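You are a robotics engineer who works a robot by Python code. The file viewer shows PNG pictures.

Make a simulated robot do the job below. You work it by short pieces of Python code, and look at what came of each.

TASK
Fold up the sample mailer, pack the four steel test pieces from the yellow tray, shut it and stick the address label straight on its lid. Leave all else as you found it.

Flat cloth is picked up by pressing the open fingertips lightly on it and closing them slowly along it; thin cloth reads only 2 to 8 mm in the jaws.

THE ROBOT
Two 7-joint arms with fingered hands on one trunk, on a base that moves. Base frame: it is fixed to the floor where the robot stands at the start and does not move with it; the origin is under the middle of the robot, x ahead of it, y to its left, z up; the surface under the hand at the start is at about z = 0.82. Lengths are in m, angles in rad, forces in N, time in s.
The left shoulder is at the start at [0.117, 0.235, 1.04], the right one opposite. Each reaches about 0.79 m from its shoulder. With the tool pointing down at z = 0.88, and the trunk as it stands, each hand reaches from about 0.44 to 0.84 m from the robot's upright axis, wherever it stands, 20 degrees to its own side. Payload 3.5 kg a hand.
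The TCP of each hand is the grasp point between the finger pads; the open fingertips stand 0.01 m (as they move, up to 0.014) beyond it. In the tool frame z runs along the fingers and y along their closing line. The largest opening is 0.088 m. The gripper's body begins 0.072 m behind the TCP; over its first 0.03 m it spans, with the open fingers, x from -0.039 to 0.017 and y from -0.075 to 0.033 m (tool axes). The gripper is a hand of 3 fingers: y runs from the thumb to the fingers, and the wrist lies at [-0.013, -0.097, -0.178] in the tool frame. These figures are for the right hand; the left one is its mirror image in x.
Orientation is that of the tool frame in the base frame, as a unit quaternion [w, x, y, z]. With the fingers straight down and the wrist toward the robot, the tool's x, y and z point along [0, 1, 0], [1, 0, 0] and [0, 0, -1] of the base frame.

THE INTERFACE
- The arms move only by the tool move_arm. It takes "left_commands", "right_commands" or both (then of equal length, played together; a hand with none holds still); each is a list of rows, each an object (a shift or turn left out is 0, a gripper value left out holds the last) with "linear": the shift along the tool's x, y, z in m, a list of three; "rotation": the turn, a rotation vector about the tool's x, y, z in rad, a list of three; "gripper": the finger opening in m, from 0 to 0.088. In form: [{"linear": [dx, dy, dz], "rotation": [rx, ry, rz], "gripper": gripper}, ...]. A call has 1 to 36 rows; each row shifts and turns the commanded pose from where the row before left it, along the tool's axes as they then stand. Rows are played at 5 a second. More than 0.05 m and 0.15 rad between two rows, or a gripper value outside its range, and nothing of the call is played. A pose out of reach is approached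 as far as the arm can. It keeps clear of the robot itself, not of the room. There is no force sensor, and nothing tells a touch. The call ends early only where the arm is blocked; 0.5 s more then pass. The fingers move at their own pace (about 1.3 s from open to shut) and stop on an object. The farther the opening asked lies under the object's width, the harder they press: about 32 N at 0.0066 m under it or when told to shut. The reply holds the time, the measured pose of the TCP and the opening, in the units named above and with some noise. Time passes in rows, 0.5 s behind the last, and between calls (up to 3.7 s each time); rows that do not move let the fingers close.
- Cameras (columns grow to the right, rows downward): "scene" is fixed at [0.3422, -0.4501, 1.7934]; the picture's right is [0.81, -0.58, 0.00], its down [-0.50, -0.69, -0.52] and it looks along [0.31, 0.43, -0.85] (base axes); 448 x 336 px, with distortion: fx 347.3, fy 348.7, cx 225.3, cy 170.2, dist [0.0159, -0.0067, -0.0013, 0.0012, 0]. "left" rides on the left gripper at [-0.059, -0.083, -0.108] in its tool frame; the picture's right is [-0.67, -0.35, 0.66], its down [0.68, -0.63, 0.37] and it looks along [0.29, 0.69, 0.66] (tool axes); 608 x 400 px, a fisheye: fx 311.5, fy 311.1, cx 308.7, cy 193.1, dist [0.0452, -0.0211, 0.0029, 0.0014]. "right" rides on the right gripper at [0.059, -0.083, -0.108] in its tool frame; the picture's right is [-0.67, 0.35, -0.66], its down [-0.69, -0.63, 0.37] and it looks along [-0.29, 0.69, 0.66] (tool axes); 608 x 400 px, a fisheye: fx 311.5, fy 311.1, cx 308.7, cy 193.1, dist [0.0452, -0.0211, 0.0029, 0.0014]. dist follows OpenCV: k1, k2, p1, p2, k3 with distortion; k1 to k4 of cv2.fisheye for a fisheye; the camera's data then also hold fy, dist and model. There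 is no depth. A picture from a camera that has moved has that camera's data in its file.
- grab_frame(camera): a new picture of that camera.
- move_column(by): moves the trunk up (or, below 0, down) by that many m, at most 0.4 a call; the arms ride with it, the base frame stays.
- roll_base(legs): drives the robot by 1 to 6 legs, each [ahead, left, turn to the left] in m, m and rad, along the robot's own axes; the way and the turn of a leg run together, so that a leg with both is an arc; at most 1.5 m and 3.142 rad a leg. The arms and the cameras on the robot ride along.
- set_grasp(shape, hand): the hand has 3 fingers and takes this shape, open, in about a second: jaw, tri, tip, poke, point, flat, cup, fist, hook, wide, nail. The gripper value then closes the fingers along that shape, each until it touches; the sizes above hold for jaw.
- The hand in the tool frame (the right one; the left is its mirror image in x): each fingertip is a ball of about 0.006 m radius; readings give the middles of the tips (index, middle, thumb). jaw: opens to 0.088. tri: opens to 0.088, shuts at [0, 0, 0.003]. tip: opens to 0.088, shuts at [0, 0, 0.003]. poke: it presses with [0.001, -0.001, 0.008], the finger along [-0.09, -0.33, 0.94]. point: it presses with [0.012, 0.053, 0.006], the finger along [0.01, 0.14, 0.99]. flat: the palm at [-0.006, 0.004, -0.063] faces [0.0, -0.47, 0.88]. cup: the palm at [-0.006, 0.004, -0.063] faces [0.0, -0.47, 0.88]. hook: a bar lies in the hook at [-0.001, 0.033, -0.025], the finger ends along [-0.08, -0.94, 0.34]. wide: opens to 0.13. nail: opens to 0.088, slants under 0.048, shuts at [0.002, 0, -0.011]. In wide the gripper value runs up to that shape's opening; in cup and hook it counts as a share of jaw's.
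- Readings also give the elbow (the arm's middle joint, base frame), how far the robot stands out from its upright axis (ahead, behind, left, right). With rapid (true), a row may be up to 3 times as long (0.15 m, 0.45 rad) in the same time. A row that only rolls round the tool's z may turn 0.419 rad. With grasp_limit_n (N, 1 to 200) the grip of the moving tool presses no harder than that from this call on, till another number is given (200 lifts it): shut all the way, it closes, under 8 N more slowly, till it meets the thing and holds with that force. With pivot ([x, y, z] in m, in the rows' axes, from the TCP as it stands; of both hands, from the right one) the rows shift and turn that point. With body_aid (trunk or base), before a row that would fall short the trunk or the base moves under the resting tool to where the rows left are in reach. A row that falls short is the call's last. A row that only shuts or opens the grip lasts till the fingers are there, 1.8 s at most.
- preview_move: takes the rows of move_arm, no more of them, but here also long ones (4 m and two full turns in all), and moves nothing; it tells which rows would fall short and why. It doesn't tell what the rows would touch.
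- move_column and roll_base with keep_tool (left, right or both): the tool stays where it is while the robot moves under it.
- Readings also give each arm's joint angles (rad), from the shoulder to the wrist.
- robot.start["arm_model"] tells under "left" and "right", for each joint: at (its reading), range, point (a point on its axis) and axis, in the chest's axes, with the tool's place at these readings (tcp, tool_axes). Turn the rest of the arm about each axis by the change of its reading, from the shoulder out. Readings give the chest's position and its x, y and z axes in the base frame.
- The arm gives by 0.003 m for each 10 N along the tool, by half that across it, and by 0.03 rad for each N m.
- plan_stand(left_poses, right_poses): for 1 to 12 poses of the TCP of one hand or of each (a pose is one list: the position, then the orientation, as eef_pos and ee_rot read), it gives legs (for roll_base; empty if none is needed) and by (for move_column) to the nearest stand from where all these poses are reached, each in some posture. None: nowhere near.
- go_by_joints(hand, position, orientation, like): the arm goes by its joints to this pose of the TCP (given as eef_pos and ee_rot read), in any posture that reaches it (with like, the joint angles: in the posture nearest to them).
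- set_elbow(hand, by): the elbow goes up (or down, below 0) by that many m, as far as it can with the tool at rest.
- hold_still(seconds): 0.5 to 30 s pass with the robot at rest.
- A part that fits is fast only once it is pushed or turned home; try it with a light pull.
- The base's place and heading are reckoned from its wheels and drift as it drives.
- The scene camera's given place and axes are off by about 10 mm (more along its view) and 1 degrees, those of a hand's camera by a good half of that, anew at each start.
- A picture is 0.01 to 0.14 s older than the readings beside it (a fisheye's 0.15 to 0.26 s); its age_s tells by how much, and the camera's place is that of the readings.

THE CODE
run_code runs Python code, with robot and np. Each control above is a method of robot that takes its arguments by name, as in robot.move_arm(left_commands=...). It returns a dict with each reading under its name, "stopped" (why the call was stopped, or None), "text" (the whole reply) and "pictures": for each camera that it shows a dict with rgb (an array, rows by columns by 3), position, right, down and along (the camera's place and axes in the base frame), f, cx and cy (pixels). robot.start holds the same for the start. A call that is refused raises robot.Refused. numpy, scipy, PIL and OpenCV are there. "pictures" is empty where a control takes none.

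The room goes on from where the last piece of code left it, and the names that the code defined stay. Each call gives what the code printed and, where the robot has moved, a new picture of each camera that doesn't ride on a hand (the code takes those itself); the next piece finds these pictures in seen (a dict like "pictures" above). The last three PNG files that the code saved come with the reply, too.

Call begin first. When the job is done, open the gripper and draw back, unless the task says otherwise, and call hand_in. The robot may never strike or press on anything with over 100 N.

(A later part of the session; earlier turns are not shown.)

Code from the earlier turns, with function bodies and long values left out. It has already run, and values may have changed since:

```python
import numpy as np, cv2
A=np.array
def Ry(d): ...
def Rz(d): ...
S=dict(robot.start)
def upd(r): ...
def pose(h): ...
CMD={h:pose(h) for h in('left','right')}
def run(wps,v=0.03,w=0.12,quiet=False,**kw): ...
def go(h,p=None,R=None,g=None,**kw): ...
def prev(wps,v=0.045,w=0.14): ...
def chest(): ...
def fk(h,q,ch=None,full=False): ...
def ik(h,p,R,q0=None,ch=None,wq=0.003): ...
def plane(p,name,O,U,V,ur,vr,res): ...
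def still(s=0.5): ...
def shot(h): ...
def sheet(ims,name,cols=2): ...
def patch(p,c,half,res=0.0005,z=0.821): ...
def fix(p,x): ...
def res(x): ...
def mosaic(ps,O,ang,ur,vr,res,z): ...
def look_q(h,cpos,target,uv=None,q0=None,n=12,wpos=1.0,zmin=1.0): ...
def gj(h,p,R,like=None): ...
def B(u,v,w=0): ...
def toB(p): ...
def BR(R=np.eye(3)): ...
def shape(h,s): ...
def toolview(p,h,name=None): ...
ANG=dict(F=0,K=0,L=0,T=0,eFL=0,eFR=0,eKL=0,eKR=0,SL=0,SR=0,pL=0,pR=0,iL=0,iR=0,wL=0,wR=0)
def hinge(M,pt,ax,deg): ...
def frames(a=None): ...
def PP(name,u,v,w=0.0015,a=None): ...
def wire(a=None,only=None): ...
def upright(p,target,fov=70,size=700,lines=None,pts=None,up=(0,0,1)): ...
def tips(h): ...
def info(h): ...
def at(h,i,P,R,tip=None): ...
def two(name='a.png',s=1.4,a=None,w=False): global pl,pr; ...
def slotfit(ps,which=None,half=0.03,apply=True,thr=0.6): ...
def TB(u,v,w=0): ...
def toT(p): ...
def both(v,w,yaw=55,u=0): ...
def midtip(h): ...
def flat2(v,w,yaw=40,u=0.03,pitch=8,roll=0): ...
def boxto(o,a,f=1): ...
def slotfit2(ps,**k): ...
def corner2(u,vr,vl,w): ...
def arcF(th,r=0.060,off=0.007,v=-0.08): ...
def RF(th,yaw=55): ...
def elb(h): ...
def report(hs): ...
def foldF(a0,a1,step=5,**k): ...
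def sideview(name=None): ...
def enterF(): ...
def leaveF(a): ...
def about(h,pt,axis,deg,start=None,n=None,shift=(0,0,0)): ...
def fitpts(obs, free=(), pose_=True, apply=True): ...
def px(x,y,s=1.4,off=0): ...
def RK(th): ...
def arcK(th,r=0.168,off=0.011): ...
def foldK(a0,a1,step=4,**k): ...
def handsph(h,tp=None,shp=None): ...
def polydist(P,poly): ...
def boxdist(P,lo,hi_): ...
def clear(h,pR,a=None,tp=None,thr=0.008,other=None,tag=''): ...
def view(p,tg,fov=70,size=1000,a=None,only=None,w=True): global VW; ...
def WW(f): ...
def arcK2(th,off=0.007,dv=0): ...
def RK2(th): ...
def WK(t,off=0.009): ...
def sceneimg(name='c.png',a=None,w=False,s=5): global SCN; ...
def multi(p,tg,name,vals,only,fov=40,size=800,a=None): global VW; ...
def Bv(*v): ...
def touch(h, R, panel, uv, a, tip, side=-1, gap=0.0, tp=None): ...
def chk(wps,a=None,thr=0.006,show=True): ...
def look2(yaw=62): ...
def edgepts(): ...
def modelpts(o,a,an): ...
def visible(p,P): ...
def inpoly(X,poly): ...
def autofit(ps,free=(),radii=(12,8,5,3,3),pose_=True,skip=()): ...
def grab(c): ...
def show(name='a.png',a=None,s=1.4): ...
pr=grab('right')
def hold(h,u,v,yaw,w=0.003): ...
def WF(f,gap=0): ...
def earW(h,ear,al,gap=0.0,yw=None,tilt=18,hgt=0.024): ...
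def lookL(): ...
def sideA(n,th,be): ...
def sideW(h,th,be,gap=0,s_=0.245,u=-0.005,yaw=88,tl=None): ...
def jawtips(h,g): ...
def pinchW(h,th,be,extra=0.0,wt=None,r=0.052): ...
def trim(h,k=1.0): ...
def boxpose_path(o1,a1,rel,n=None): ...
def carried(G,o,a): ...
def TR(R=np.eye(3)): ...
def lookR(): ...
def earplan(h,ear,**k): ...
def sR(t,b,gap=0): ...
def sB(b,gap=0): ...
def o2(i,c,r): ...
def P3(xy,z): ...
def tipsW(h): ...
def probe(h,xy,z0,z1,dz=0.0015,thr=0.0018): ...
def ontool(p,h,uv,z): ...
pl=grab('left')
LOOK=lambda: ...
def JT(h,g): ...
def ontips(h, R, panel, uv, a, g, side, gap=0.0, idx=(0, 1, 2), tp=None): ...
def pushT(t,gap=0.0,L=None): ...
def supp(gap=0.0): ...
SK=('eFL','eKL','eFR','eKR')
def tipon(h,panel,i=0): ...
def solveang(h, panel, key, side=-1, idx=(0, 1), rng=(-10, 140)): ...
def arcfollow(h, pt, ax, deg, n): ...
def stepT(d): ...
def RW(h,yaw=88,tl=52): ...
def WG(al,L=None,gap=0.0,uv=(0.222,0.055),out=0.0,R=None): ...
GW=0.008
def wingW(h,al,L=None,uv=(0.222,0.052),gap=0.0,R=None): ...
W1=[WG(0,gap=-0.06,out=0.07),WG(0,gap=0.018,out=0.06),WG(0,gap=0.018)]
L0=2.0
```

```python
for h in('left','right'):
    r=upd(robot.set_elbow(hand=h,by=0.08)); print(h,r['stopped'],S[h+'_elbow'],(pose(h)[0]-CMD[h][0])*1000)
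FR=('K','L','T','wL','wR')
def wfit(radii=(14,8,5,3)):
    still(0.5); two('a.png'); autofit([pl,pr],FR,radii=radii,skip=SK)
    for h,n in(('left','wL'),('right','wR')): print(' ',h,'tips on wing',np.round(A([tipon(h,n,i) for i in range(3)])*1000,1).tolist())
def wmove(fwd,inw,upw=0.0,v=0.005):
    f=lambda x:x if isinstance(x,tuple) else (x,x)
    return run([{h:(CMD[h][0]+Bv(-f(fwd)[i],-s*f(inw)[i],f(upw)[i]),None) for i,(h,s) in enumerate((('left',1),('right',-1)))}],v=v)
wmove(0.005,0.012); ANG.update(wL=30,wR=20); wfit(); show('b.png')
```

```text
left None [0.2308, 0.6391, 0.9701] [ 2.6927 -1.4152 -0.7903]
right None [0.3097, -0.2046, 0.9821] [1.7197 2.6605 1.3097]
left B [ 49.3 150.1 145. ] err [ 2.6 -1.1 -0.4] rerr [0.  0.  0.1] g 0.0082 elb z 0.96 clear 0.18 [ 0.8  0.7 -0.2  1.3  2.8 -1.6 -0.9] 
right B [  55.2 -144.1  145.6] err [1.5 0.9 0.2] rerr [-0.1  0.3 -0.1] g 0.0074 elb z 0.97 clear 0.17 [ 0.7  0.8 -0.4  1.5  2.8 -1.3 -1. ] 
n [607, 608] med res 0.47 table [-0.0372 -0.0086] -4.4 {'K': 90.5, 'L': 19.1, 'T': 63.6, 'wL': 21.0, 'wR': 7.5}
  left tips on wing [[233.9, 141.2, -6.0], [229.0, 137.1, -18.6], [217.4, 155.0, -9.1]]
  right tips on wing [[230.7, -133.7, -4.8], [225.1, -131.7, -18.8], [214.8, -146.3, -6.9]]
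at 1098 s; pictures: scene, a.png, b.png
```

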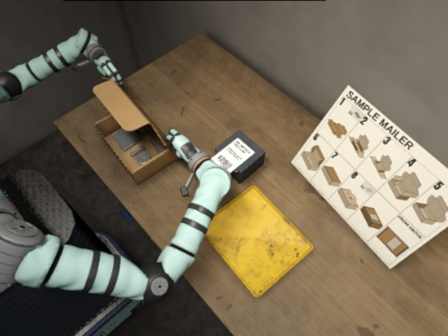

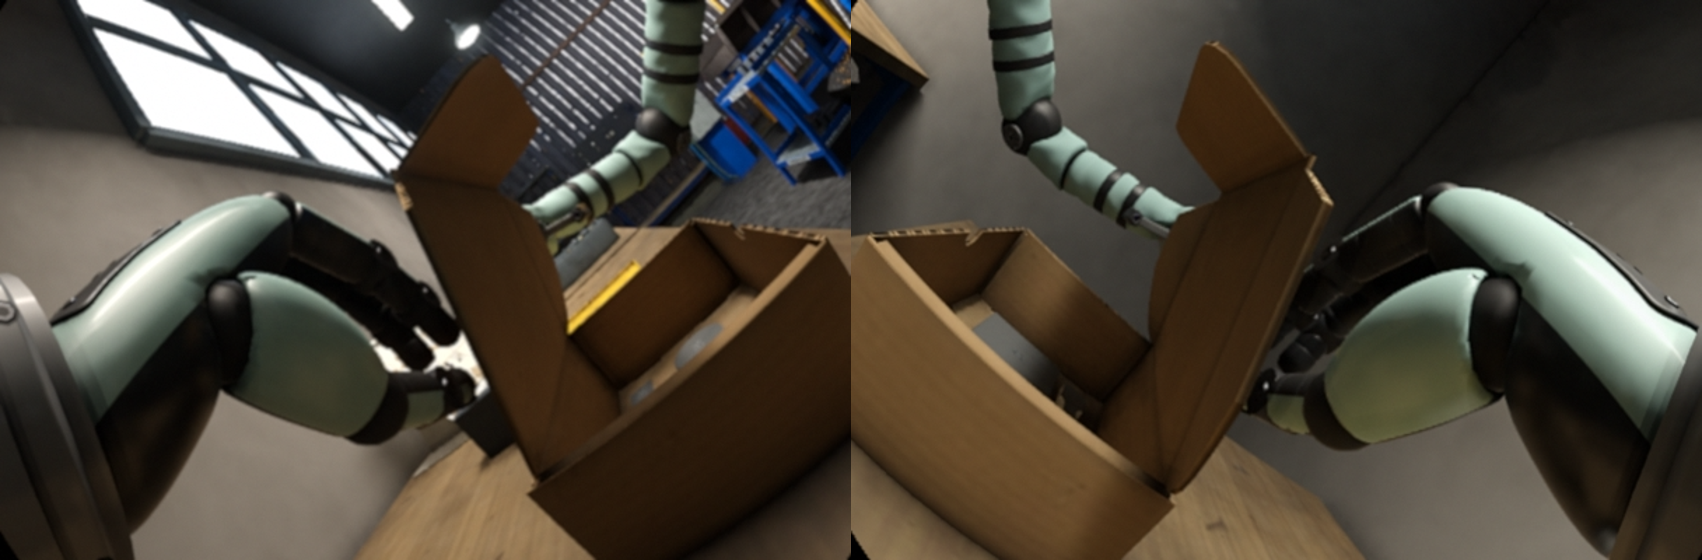

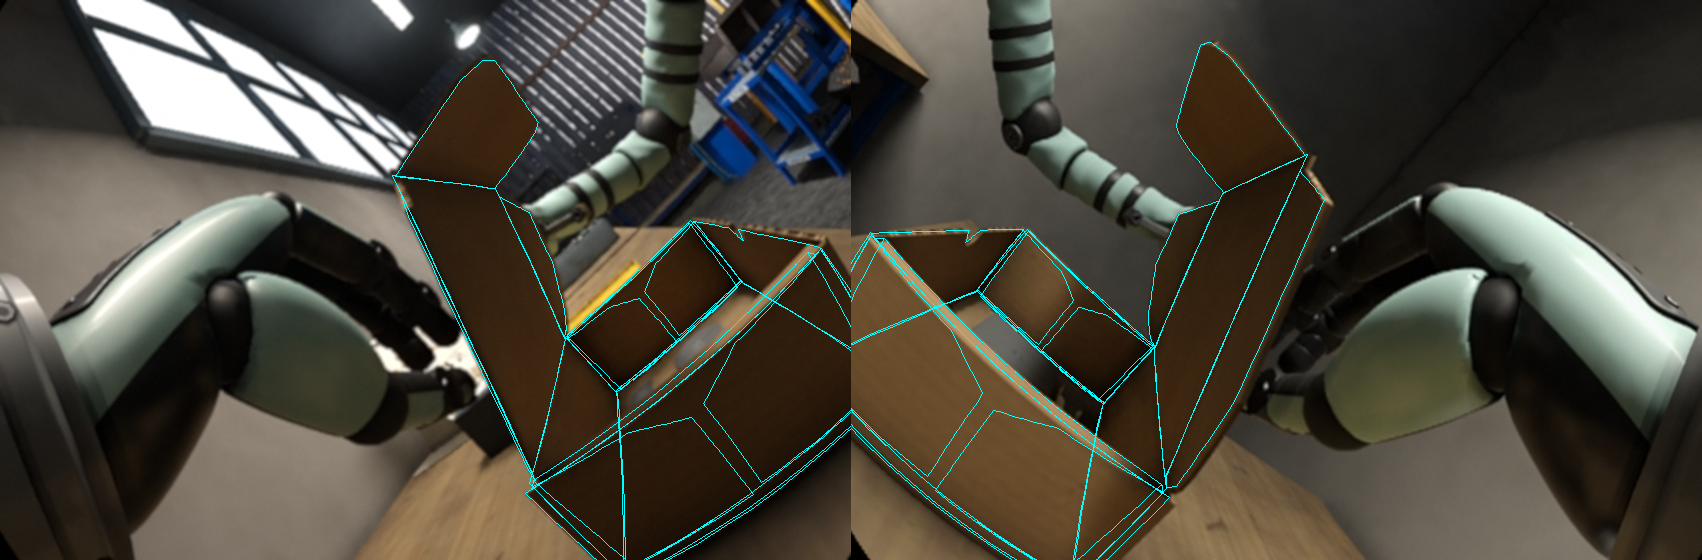

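```python
wmove(-0.02,-0.012,v=0.008); wmove(-0.035,-0.015,v=0.012)
ANG.update(L=3,wL=3,wR=0,K=88.5); wfit(radii=(16,12,8,5,3)); show('b.png')
def RSup(h,yaw=40,tl=48): return BR(Rz(-yaw if h=='left' else yaw)@Ry(-tl))
def sup2(h,gap=0.0,L=0.0,vv=0.065,ul=0.08):
    R=RSup(h); s=-1 if h=='left' else 1
    return (ontips(h,R,'L',(0.153+ul,s*vv),{'L':L},GW,+1,gap),R)
for al in(0,95):
    clear('left',sup2('left'),{'wR':al,'L':0},JT('left',GW),other=wingW('right',al,0,(0.228,0.058)),thr=0.015,tag=str(al))
q,e=ik('left',*sup2('left')); print(np.round(q,2),e,toT(fk('left',q,full=True)[2][3]))
```

```text
left B [ 68.1 163.2 146.6] err [ 2.1 -0.7  1.2] rerr [-0.1  0.1  0. ] g 0.0088 elb z 0.96 clear 0.16 [ 0.8  0.6 -0.2  1.2  2.7 -1.8 -0.8] 
right B [  78.9 -154.5  146.9] err [2.  1.7 1.5] rerr [-0.1  0.3 -0.1] g 0.0067 elb z 0.97 clear 0.15 [ 0.7  0.8 -0.3  1.4  2.7 -1.5 -0.9] 
left B [101.8 178.6 144.2] err [ 0.9 -0.3 -1.2] rerr [-0.1  0.1 -0.1] g 0.0087 elb z 0.99 clear 0.17 [ 1.   0.6 -0.1  0.9  2.7 -2.  -0.8] 
right B [ 111.5 -170.5  147. ] err [-0.5  0.7  1.6] rerr [-0.2  0.3 -0.1] g 0.0066 elb z 0.97 clear 0.15 [ 0.8  0.7 -0.2  1.1  2.7 -1.7 -0.9] 
n [566, 575] med res 0.92 table [-0.0371 -0.0082] -4.5 {'K': 91.0, 'L': 1.8, 'T': 75.7, 'wL': 5.0, 'wR': 0.5}
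  left tips on wing [[224.7, 165.9, -29.4], [224.3, 166.4, -43.8], [208.7, 180.5, -33.7]]
  right tips on wing [[228.2, -161.8, -32.9], [225.3, -161.1, -48.3], [211.5, -174.1, -38.3]]
0 {'idx-L': 12, 'idxtip-L': 9, 'mid-L': 0, 'midtip-L': -1, 'palm-T': 7, 'idx-T': 7, 'mid-T': 4}
95 {'idx-L': 12, 'idxtip-L': 9, 'mid-L': 0, 'midtip-L': -1, 'palm-T': 7, 'idx-T': 7, 'mid-T': 4}
[ 0.44 -0.38 -0.11  1.97  0.77 -1.18 -0.32] 0.0002552660000644961 [-0.3567  0.1011  0.0446]
at 1101 s; pictures: scene, a.png, b.png
```

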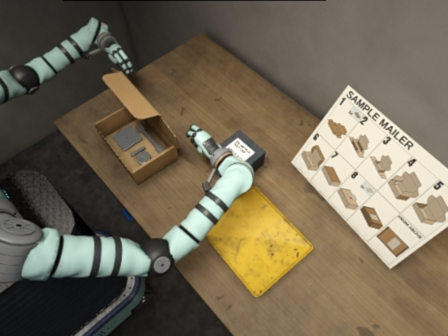

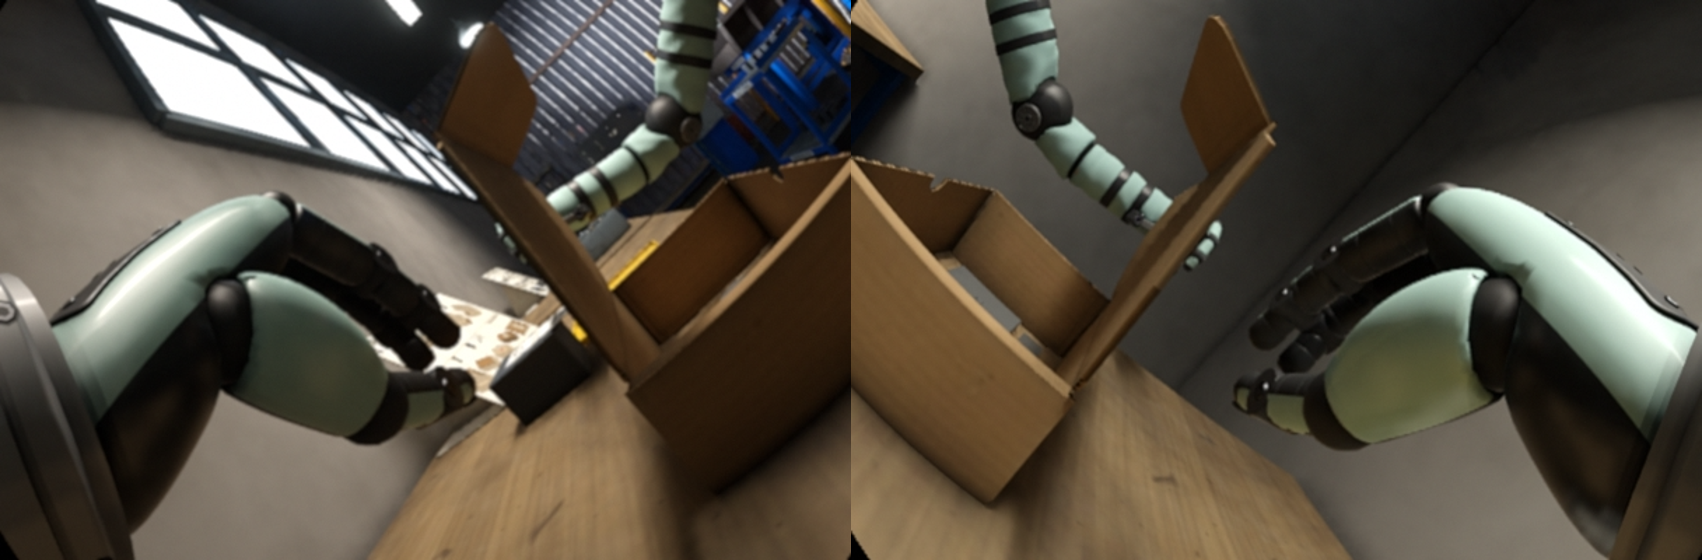

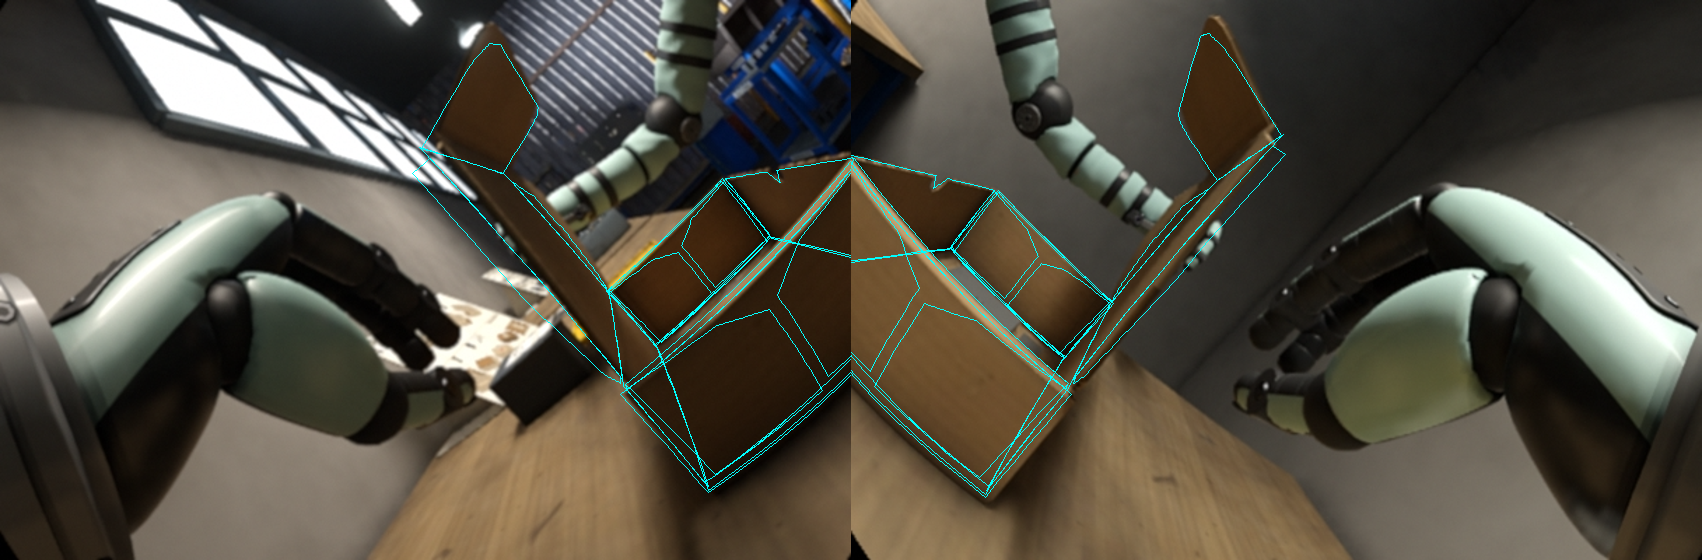

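```python
ANG.update(L=8,wL=8,wR=2,K=89.5,T=62); autofit([pl,pr],FR,radii=(8,5,3),skip=SK); show('b.png')
def RSup(h,yaw=48,tl=52): return BR(Rz(-yaw if h=='left' else yaw)@Ry(-tl))
def sup2(h,gap=0.0,L=0.0,vv=0.06,ul=0.07):
    R=RSup(h); s=-1 if h=='left' else 1
    return (ontips(h,R,'L',(0.153+ul,s*vv),{'L':L},GW,+1,gap),R)
c=CMD['left']
W2=[{'left':(c[0]+Bv(0,0.06,0),c[1])},{'left':(B(-0.02,0.23,0.16),BR(Rz(-75)@Ry(-52)))},{'left':(B(-0.01,0.06,0.16),RSup('left'))},{'left':sup2('left',0.03)}]
chk(W2+[{'left':sup2('left',0.01)}],thr=0.012); r=prev(W2+[{'left':sup2('left',0.0)}])
```

```text
n [593, 593] med res 0.51 table [-0.0368 -0.0058] -4.3 {'K': 91.6, 'L': 4.4, 'T': 64.0, 'wL': 8.5, 'wR': 3.3}
chk {'l:mid-L': (3, 0.98), 'l:midtip-L': (3, 0.98)}
13 rows: every row is in reach
left fingertips at the last pose, as now bent (base frame): [[0.547, 0.199, 0.974], [0.557, 0.21, 0.974], [0.541, 0.213, 0.958]]
at 1101 s; pictures: scene, b.png
```

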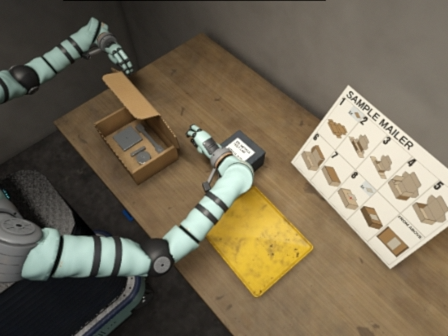

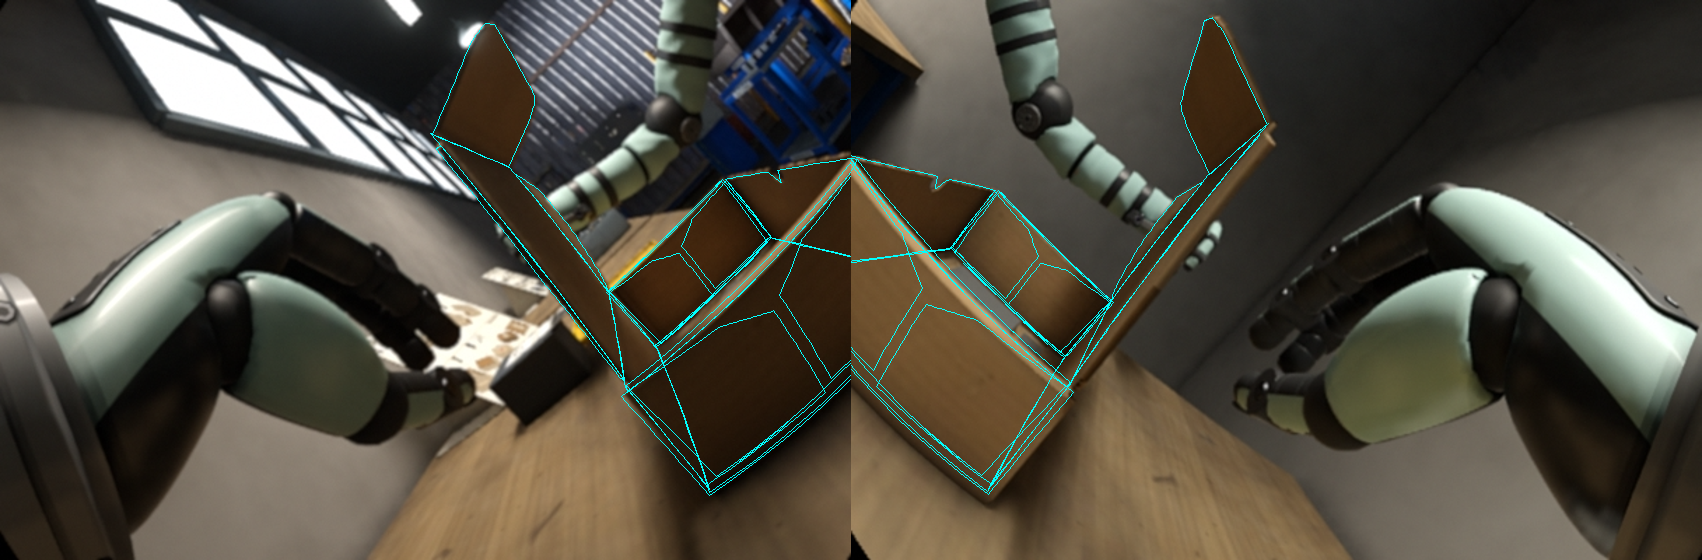

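```python
run(W2[:2],v=0.025); run(W2[2:3],v=0.025); print(S['left_elbow'],toT(S['left_elbow']))
if toT(S['left_elbow'])[2]<0.12:
    r=upd(robot.set_elbow(hand='left',by=0.1)); print(r['stopped'],toT(S['left_elbow']))
run(W2[3:],v=0.015); print(toT(S['left_elbow']))
UV=(0.226,0.056)
run([{'left':sup2('left',0.001,L=1.0),'right':wingW('right',0,1.0,UV,gap=0.012)}],v=0.006)
wfit(radii=(8,5,3)); show('b.png'); print(tipon('left','L',1))
```

```text
left B [-18.7 229.  160. ] err [ 1.3 -1.   0. ] rerr [-0.1 -0.2  0.2] g 0.0087 elb z 0.90 clear 0.17 [ 0.5  0.5  0.3  1.7  2.6 -1.9 -0.4] 
left B [-10.2  57.7 159.8] err [-0.2 -2.3 -0.2] rerr [-0.1  0.  -0.2] g 0.0087 elb z 0.84 clear 0.18 [ 0.3  0.1  0.   2.2  1.4 -1.2 -0.3] 
[0.1177, 0.4805, 0.8363] [-0.3754  0.2546  0.0138]
None [-0.3376  0.4235  0.1038]
left B [ 25.2 -57.4 145.1] err [1.8 0.4 0.1] rerr [-0.   0.1 -0.1] g 0.0087 elb z 0.88 clear 0.11 [ 0.6  0.4 -0.6  2.   0.7 -0.6  0.2] LOW ELBOW!
[-0.2919  0.3022  0.0534]
left B [ 52.9 -58.1 144.9] err [ 1.8 -0.2 -0.6] rerr [-0.   0.1 -0.1] g 0.0086 elb z 0.89 clear 0.10 [ 0.7  0.4 -0.6  1.9  0.7 -0.6  0.2] LOW ELBOW!
right B [  96.5 -166.1  150.3] err [ 0.5 -0.1 -0.1] rerr [-0.2  0.   0.2] g 0.0066 elb z 0.95 clear 0.14 [ 0.8  0.6 -0.1  1.3  2.6 -1.6 -0.8] 
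n [194, 519] med res 0.71 table [-0.0359 -0.0111] -3.6 {'K': 93.6, 'L': -0.7, 'T': 53.9, 'wL': 2.7, 'wR': 8.9}
  left tips on wing [[227.5, -63.0, 25.1], [226.5, -53.6, 14.5], [212.0, -48.5, 31.2]]
  right tips on wing [[232.5, -149.5, -24.9], [229.7, -147.2, -40.1], [215.8, -161.2, -31.6]]
[ 0.2265 -0.054   0.0071]
at 1112 s; pictures: scene, a.png, b.png
```

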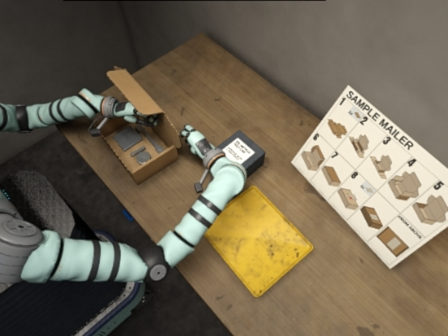

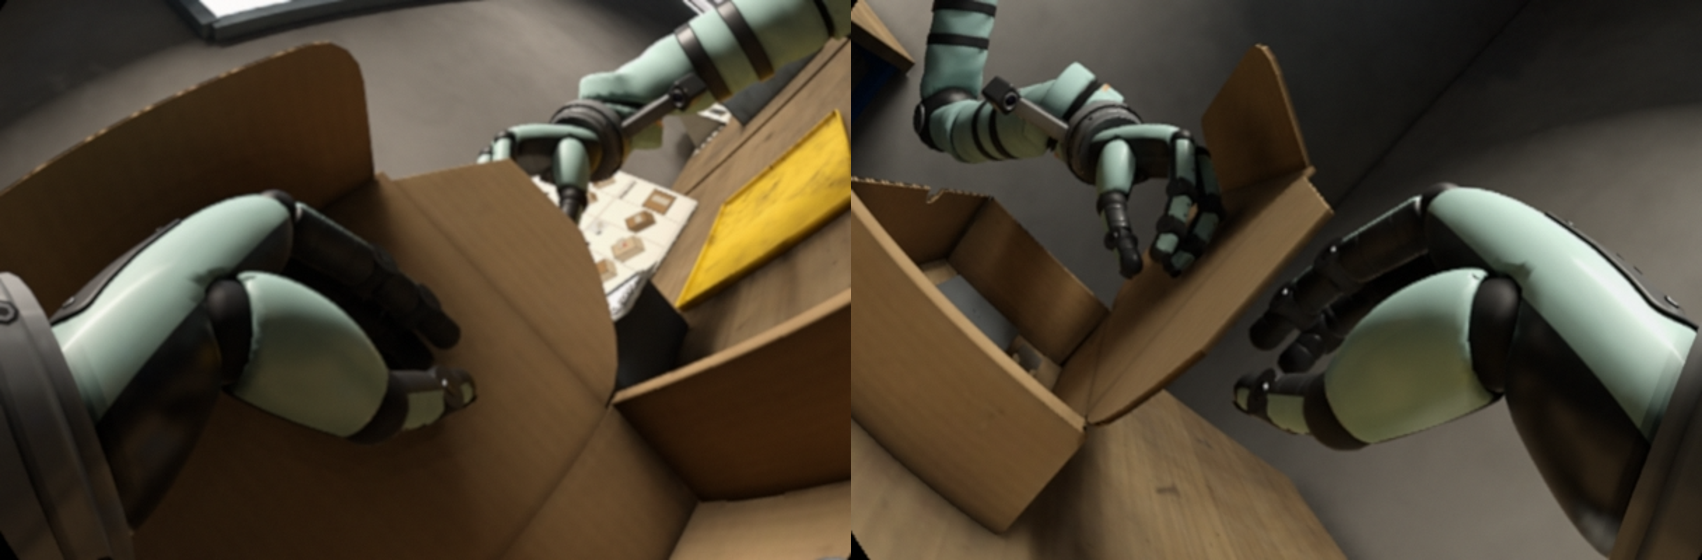

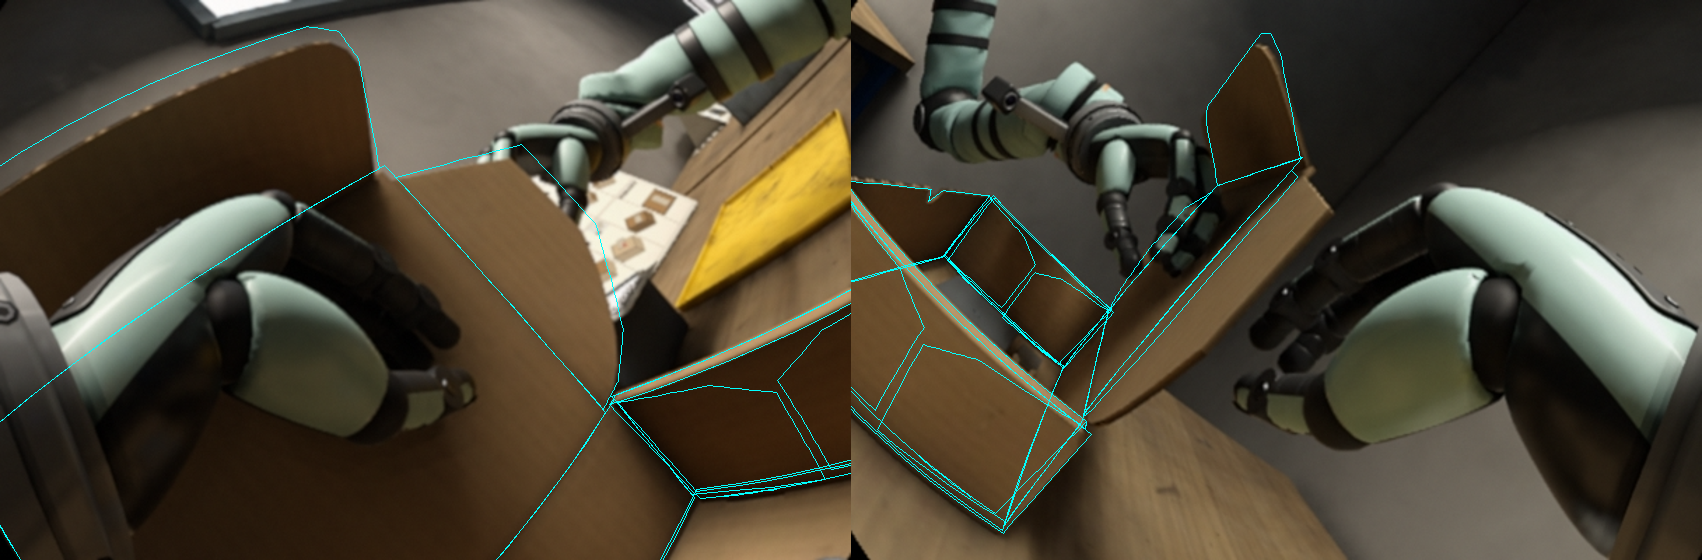

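```python
r=upd(robot.set_elbow(hand='left',by=0.12)); print(r['stopped'],toT(S['left_elbow']),S['left_joint angles'])
ANG.update(K=90,L=-1,T=62,wR=2,wL=8); FR=('L','T','wL','wR'); wfit(radii=(10,6,4,3))
Lf=ANG['L']+1
run([{'right':wingW('right',a,Lf,UV)} for a in np.arange(-4,48,7)],v=0.007)
ANG.update(wR=40); wfit(radii=(16,10,6,4,3)); show('b.png')
```

```text
None [-0.2001  0.3681  0.189 ] [1.047, 0.764, -1.093, 1.953, -0.218, -0.475, 1.578]
n [202, 529] med res 0.52 table [-0.038  -0.0124] -4.0 {'L': 0.9, 'T': 63.4, 'wL': 11.6, 'wR': 1.8}
  left tips on wing [[227.4, -54.7, 54.8], [226.8, -47.0, 42.9], [211.7, -39.5, 58.3]]
  right tips on wing [[233.1, -150.5, -14.9], [230.8, -150.1, -30.4], [216.6, -163.0, -20.8]]
right B [  46.6 -159.8  149.3] err [2.  0.4 0.9] rerr [-0.  0.  0.] g 0.0056 elb z 0.93 clear 0.14 [ 0.6  0.7 -0.1  1.5  2.6 -1.5 -0.7] 
n [200, 486] med res 0.49 table [-0.0367 -0.0123] -3.9 {'L': 1.5, 'T': 63.4, 'wL': 10.5, 'wR': 44.4}
  left tips on wing [[227.4, -56.3, 53.1], [227.6, -48.6, 42.3], [211.7, -41.1, 56.9]]
  right tips on wing [[232.5, -162.8, -5.4], [230.9, -152.4, -15.6], [216.7, -168.5, -17.2]]
at 1118 s; pictures: scene, a.png, b.png
```

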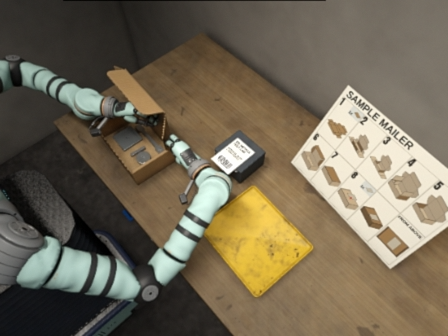

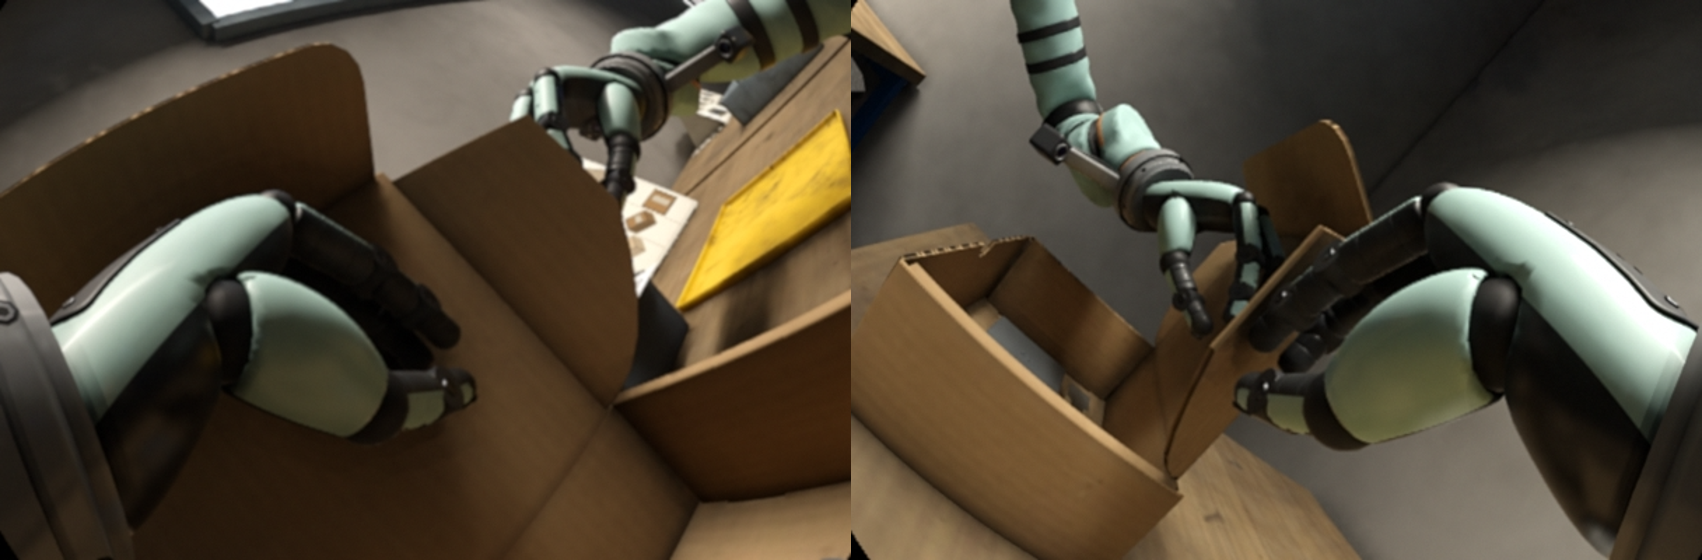

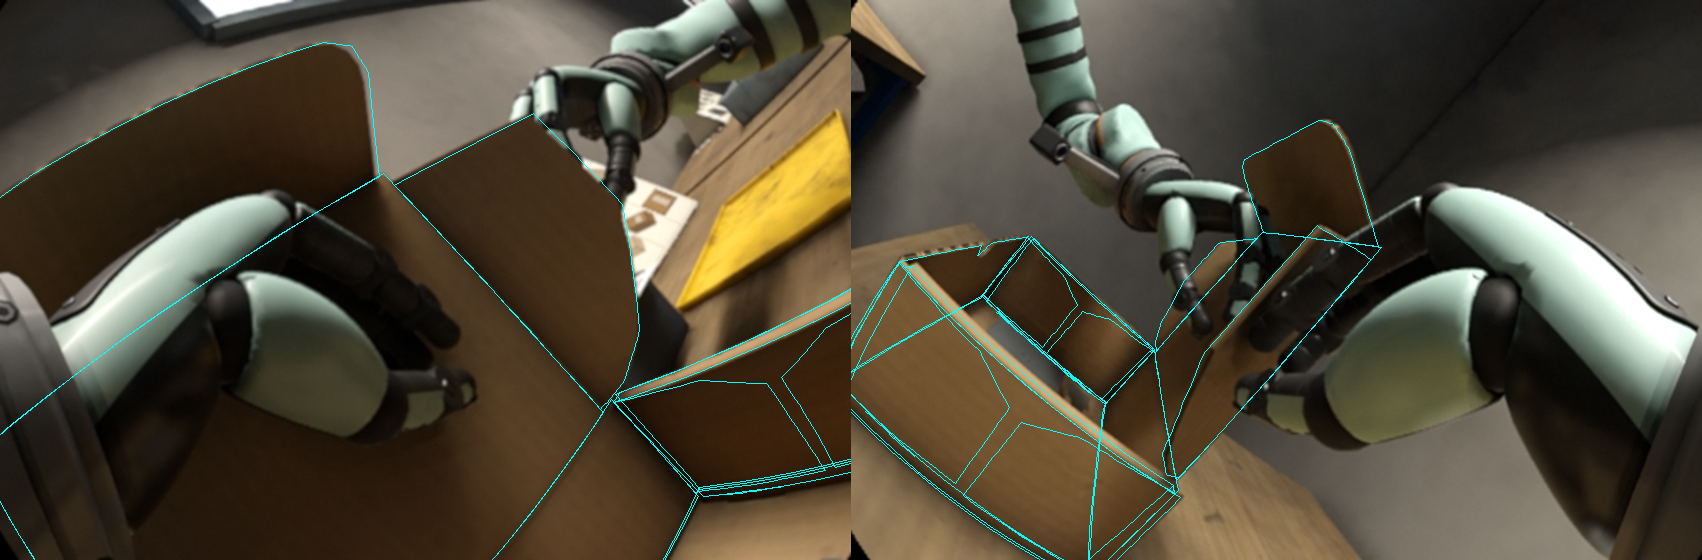

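```python
Lf=ANG['L']
run([{'right':wingW('right',a,Lf,(0.226,0.052))} for a in np.arange(50,96,7.5)],v=0.007)
ANG.update(wR=90); wfit(radii=(16,10,6,4,3)); show('b.png')
```

```text
right B [  20.9 -116.3  148.7] err [-0.4  1.5  0.7] rerr [-0.   0.1 -0. ] g 0.0064 elb z 0.91 clear 0.13 [ 0.6  0.6 -0.1  1.7  2.4 -1.4 -0.7] 
n [191, 421] med res 0.50 table [-0.0358 -0.0123] -3.5 {'L': 0.9, 'T': 60.7, 'wL': 10.4, 'wR': 94.0}
  left tips on wing [[227.6, -56.3, 54.3], [227.5, -48.8, 43.0], [211.8, -41.2, 57.8]]
  right tips on wing [[232.6, -167.6, -4.1], [232.1, -152.3, -3.8], [216.2, -161.9, -16.4]]
at 1122 s; pictures: scene, a.png, b.png
```

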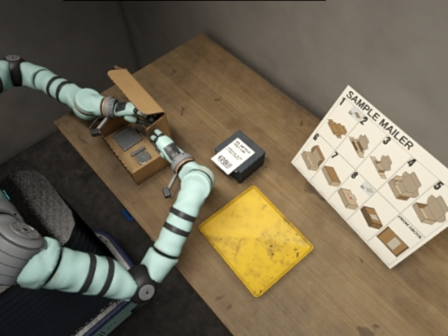

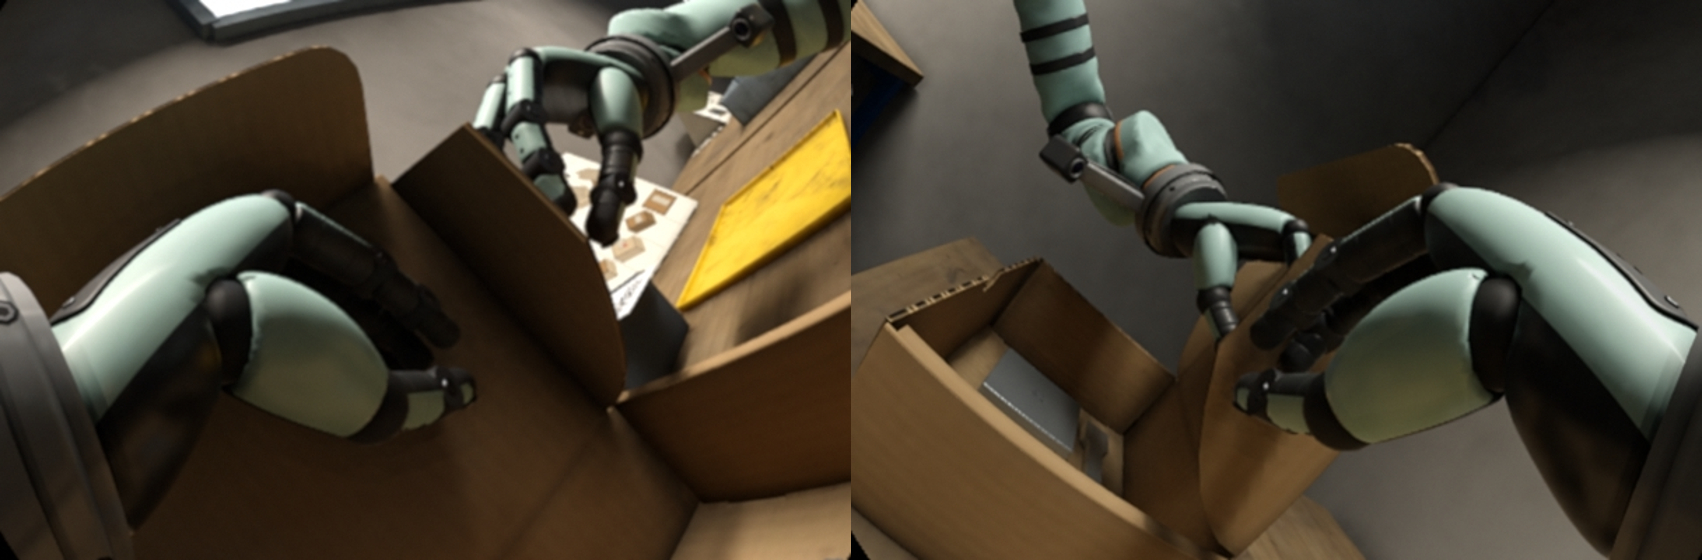

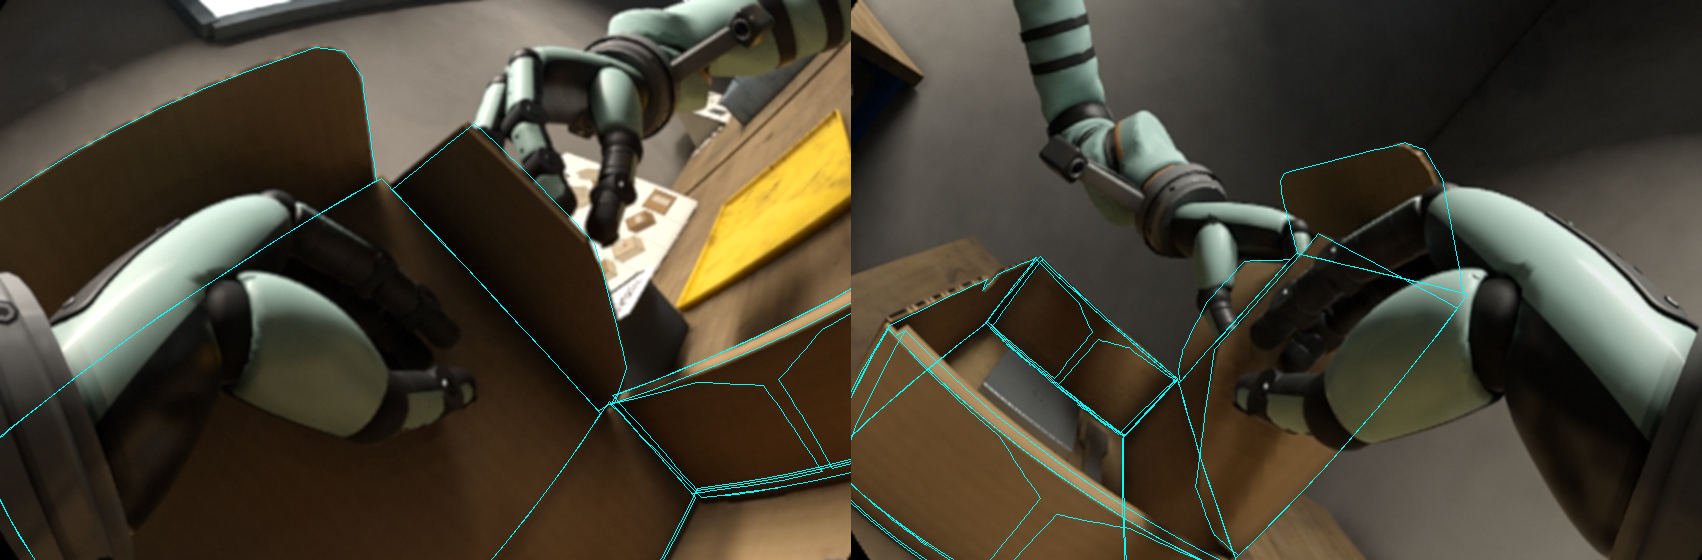

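```python
go('right',CMD['right'][0]+Bv(0.012,-0.03,0),None,v=0.008,quiet=True); go('right',CMD['right'][0]+Bv(0.0,-0.05,0.01),None,v=0.015)
ANG['wR']=62; wfit(radii=(16,10,6,4,3))
W3=[{'left':sup2('left',0.03)},{'left':(B(-0.015,0.06,0.16),RSup('left'))},{'left':(B(-0.02,0.235,0.165),BR(Rz(-75)@Ry(-52)))}]
chk(W3,thr=0.01)
if 'every row' in prev(W3)['text']:
    run(W3,v=0.022,w=0.08)
    r=upd(robot.set_elbow(hand='right',by=0.08)); print(r['stopped'],toT(S['right_elbow']),S['right_joint angles'])
    ANG['L']=4; wfit(radii=(12,8,5,3)); show('b.png')
```

```text
right B [  32.5 -195.4  159.2] err [0.9 2.6 1.2] rerr [-0.   0.1  0.1] g 0.0065 elb z 0.94 clear 0.15 [ 0.6  0.7 -0.   1.6  2.7 -1.6 -0.7] 
n [201, 464] med res 0.49 table [-0.036  -0.0127] -4.0 {'L': 1.4, 'T': 61.1, 'wL': 11.4, 'wR': 62.9}
  left tips on wing [[227.7, -54.7, 55.9], [227.1, -47.6, 44.2], [212.0, -39.5, 59.5]]
  right tips on wing [[243.0, -183.2, -48.6], [241.4, -170.8, -54.8], [226.6, -184.6, -62.1]]
chk {}
8 rows: every row is in reach
left fingertips at the last pose, as now bent (base frame): [[0.455, 0.48, 0.992], [0.469, 0.485, 0.992], [0.455, 0.496, 0.977]]
left B [-17.  235.7 163.5] err [ 3.   0.7 -1.5] rerr [-0.   0.  -0.1] g 0.008 elb z 1.05 clear 0.34 [ 0.5  1.3 -0.4  1.7 -0.6  1.2  1.2] 
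None [-0.3033 -0.4704  0.155 ] [0.586, 0.913, -0.22, 1.557, 2.838, -1.405, -0.93]
n [628, 477] med res 0.50 table [-0.0375 -0.0088] -4.7 {'L': 2.8, 'T': 62.6, 'wL': 10.6, 'wR': 55.8}
  left tips on wing [[250.3, 236.4, 72.4], [249.3, 237.9, 58.8], [234.4, 251.5, 69.6]]
  right tips on wing [[244.6, -186.0, -44.6], [242.6, -174.4, -52.2], [228.0, -189.2, -57.6]]
at 1131 s; pictures: scene, a.png, b.png
```

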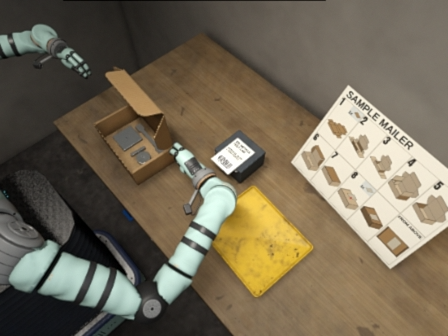

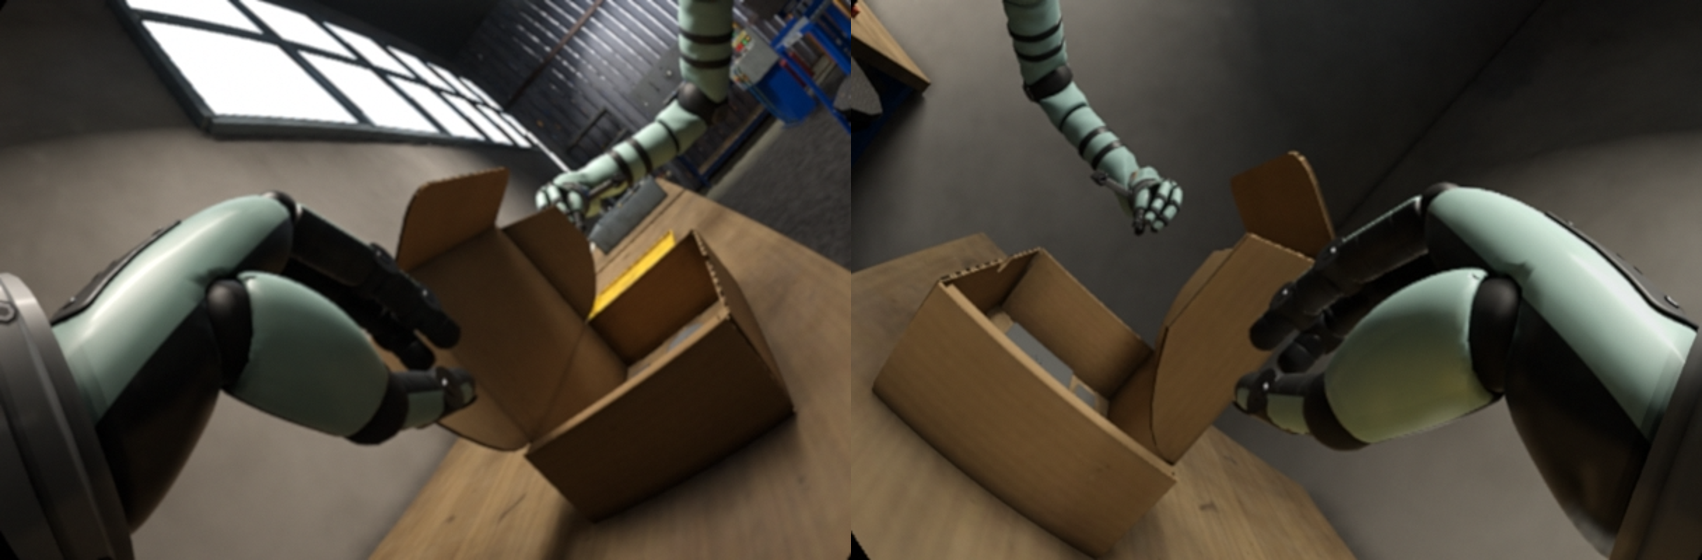

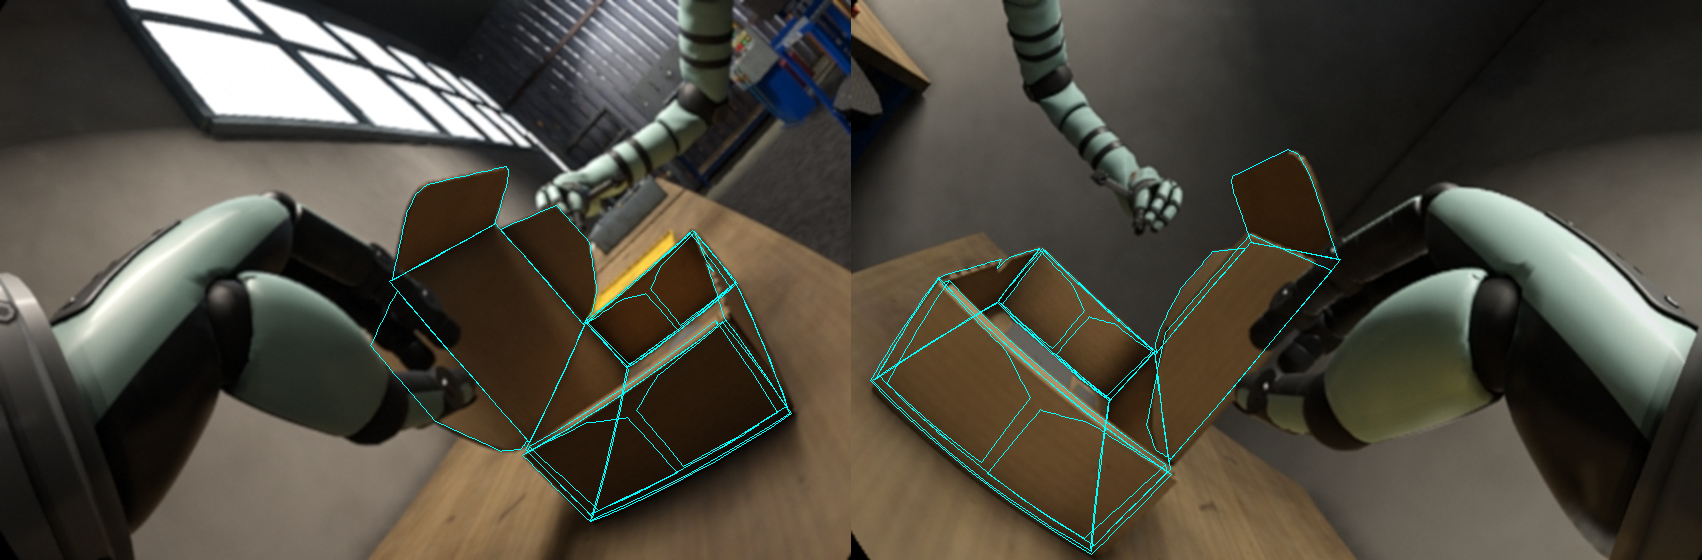

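```python
ANG['wR']=59
wl=wingW('left',10,2.0,UV,gap=0.016)
W4=[{'right':(B(-0.03,-0.19,0.165),BR(Rz(70)@Ry(-50)))},{'right':(B(-0.02,-0.04,0.165),RSup('right'))}]
W5=[{'right':sup2('right',0.03,vv=0.055),'left':(wl[0]+Bv(0,0.07,0),wl[1])},{'right':sup2('right',0.012,vv=0.055),'left':wl}]
chk(W4+W5,thr=0.01)
if 'every row' in prev(W4+W5)['text']:
    for wp in W4+W5:
        run([wp],v=0.02,w=0.08); e=toT(S['right_elbow']); print('   right elbow',e)
        if e[2]<0.12 and e[0]>-0.36:
            r=upd(robot.set_elbow(hand='right',by=0.1)); print('   raised',r['stopped'],toT(S['right_elbow']))
    wfit(radii=(10,6,4,3)); show('b.png')
```

```text
chk {'r:mid-L': (9, 0.97), 'r:midtip-L': (8, 0.97)}
12 rows: every row is in reach
left fingertips at the last pose, as now bent (base frame): [[0.57, 0.426, 0.977], [0.584, 0.427, 0.977], [0.574, 0.441, 0.962]]
right fingertips at the last pose, as now bent (base frame): [[0.53, 0.328, 0.976], [0.541, 0.319, 0.975], [0.526, 0.315, 0.96]]
right B [ -29.7 -187.4  166.6] err [0.3 2.6 1.6] rerr [ 0.  -0.1  0.3] g 0.0065 elb z 0.95 clear 0.24 [ 0.2  0.9  0.   2.1  2.3 -0.9 -0.7] 
   right elbow [-0.4068 -0.4916  0.1244]
right B [-20.8 -37.3 165.4] err [-0.8  2.7  0.4] rerr [-0.1  0.1  0.1] g 0.0065 elb z 0.85 clear 0.18 [ 0.3  0.4 -0.4  2.4  0.7 -0.9  0.3] 
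   right elbow [-0.3697 -0.3465  0.0284]
left B [ 97.2 239.9 150.1] err [ 3.7 -0.5  0.1] rerr [-0.3 -0.  -0.3] g 0.008 elb z 1.06 clear 0.25 [ 1.2  0.8 -0.8  0.6 -1.   2.1  0.7] 
right B [ 29.3  54.5 147. ] err [1.7 1.7 0.6] rerr [-0.1  0.1  0.1] g 0.0065 elb z 0.86 clear 0.12 [ 0.5  0.2 -0.5  2.   0.4 -0.8  0.4] 
   right elbow [-0.3133 -0.2873  0.0393]
   raised None [-0.2237 -0.3743  0.1356]
left B [ 95.  170.  149.1] err [ 1.5 -0.4 -0.9] rerr [-0.3 -0.  -0.3] g 0.008 elb z 1.03 clear 0.23 [ 1.1  0.8 -0.8  0.9 -0.9  1.7  1. ] 
right B [ 45.   54.9 147. ] err [-0.6  2.1  0.6] rerr [0.  0.1 0.1] g 0.0065 elb z 0.97 clear 0.14 [ 0.9  0.6 -1.   2.  -0.1 -0.7  1.4] 
   right elbow [-0.2178 -0.3764  0.1429]
n [544, 190] med res 0.48 table [-0.0385 -0.007 ] -4.3 {'L': 2.4, 'T': 63.0, 'wL': 8.7, 'wR': 56.9}
  left tips on wing [[230.2, 154.8, -24.3], [229.3, 153.3, -37.9], [214.2, 168.8, -30.4]]
  right tips on wing [[230.7, -36.5, 158.8], [229.0, -32.4, 145.6], [214.6, -47.7, 150.5]]
at 1142 s; pictures: scene, a.png, b.png
```

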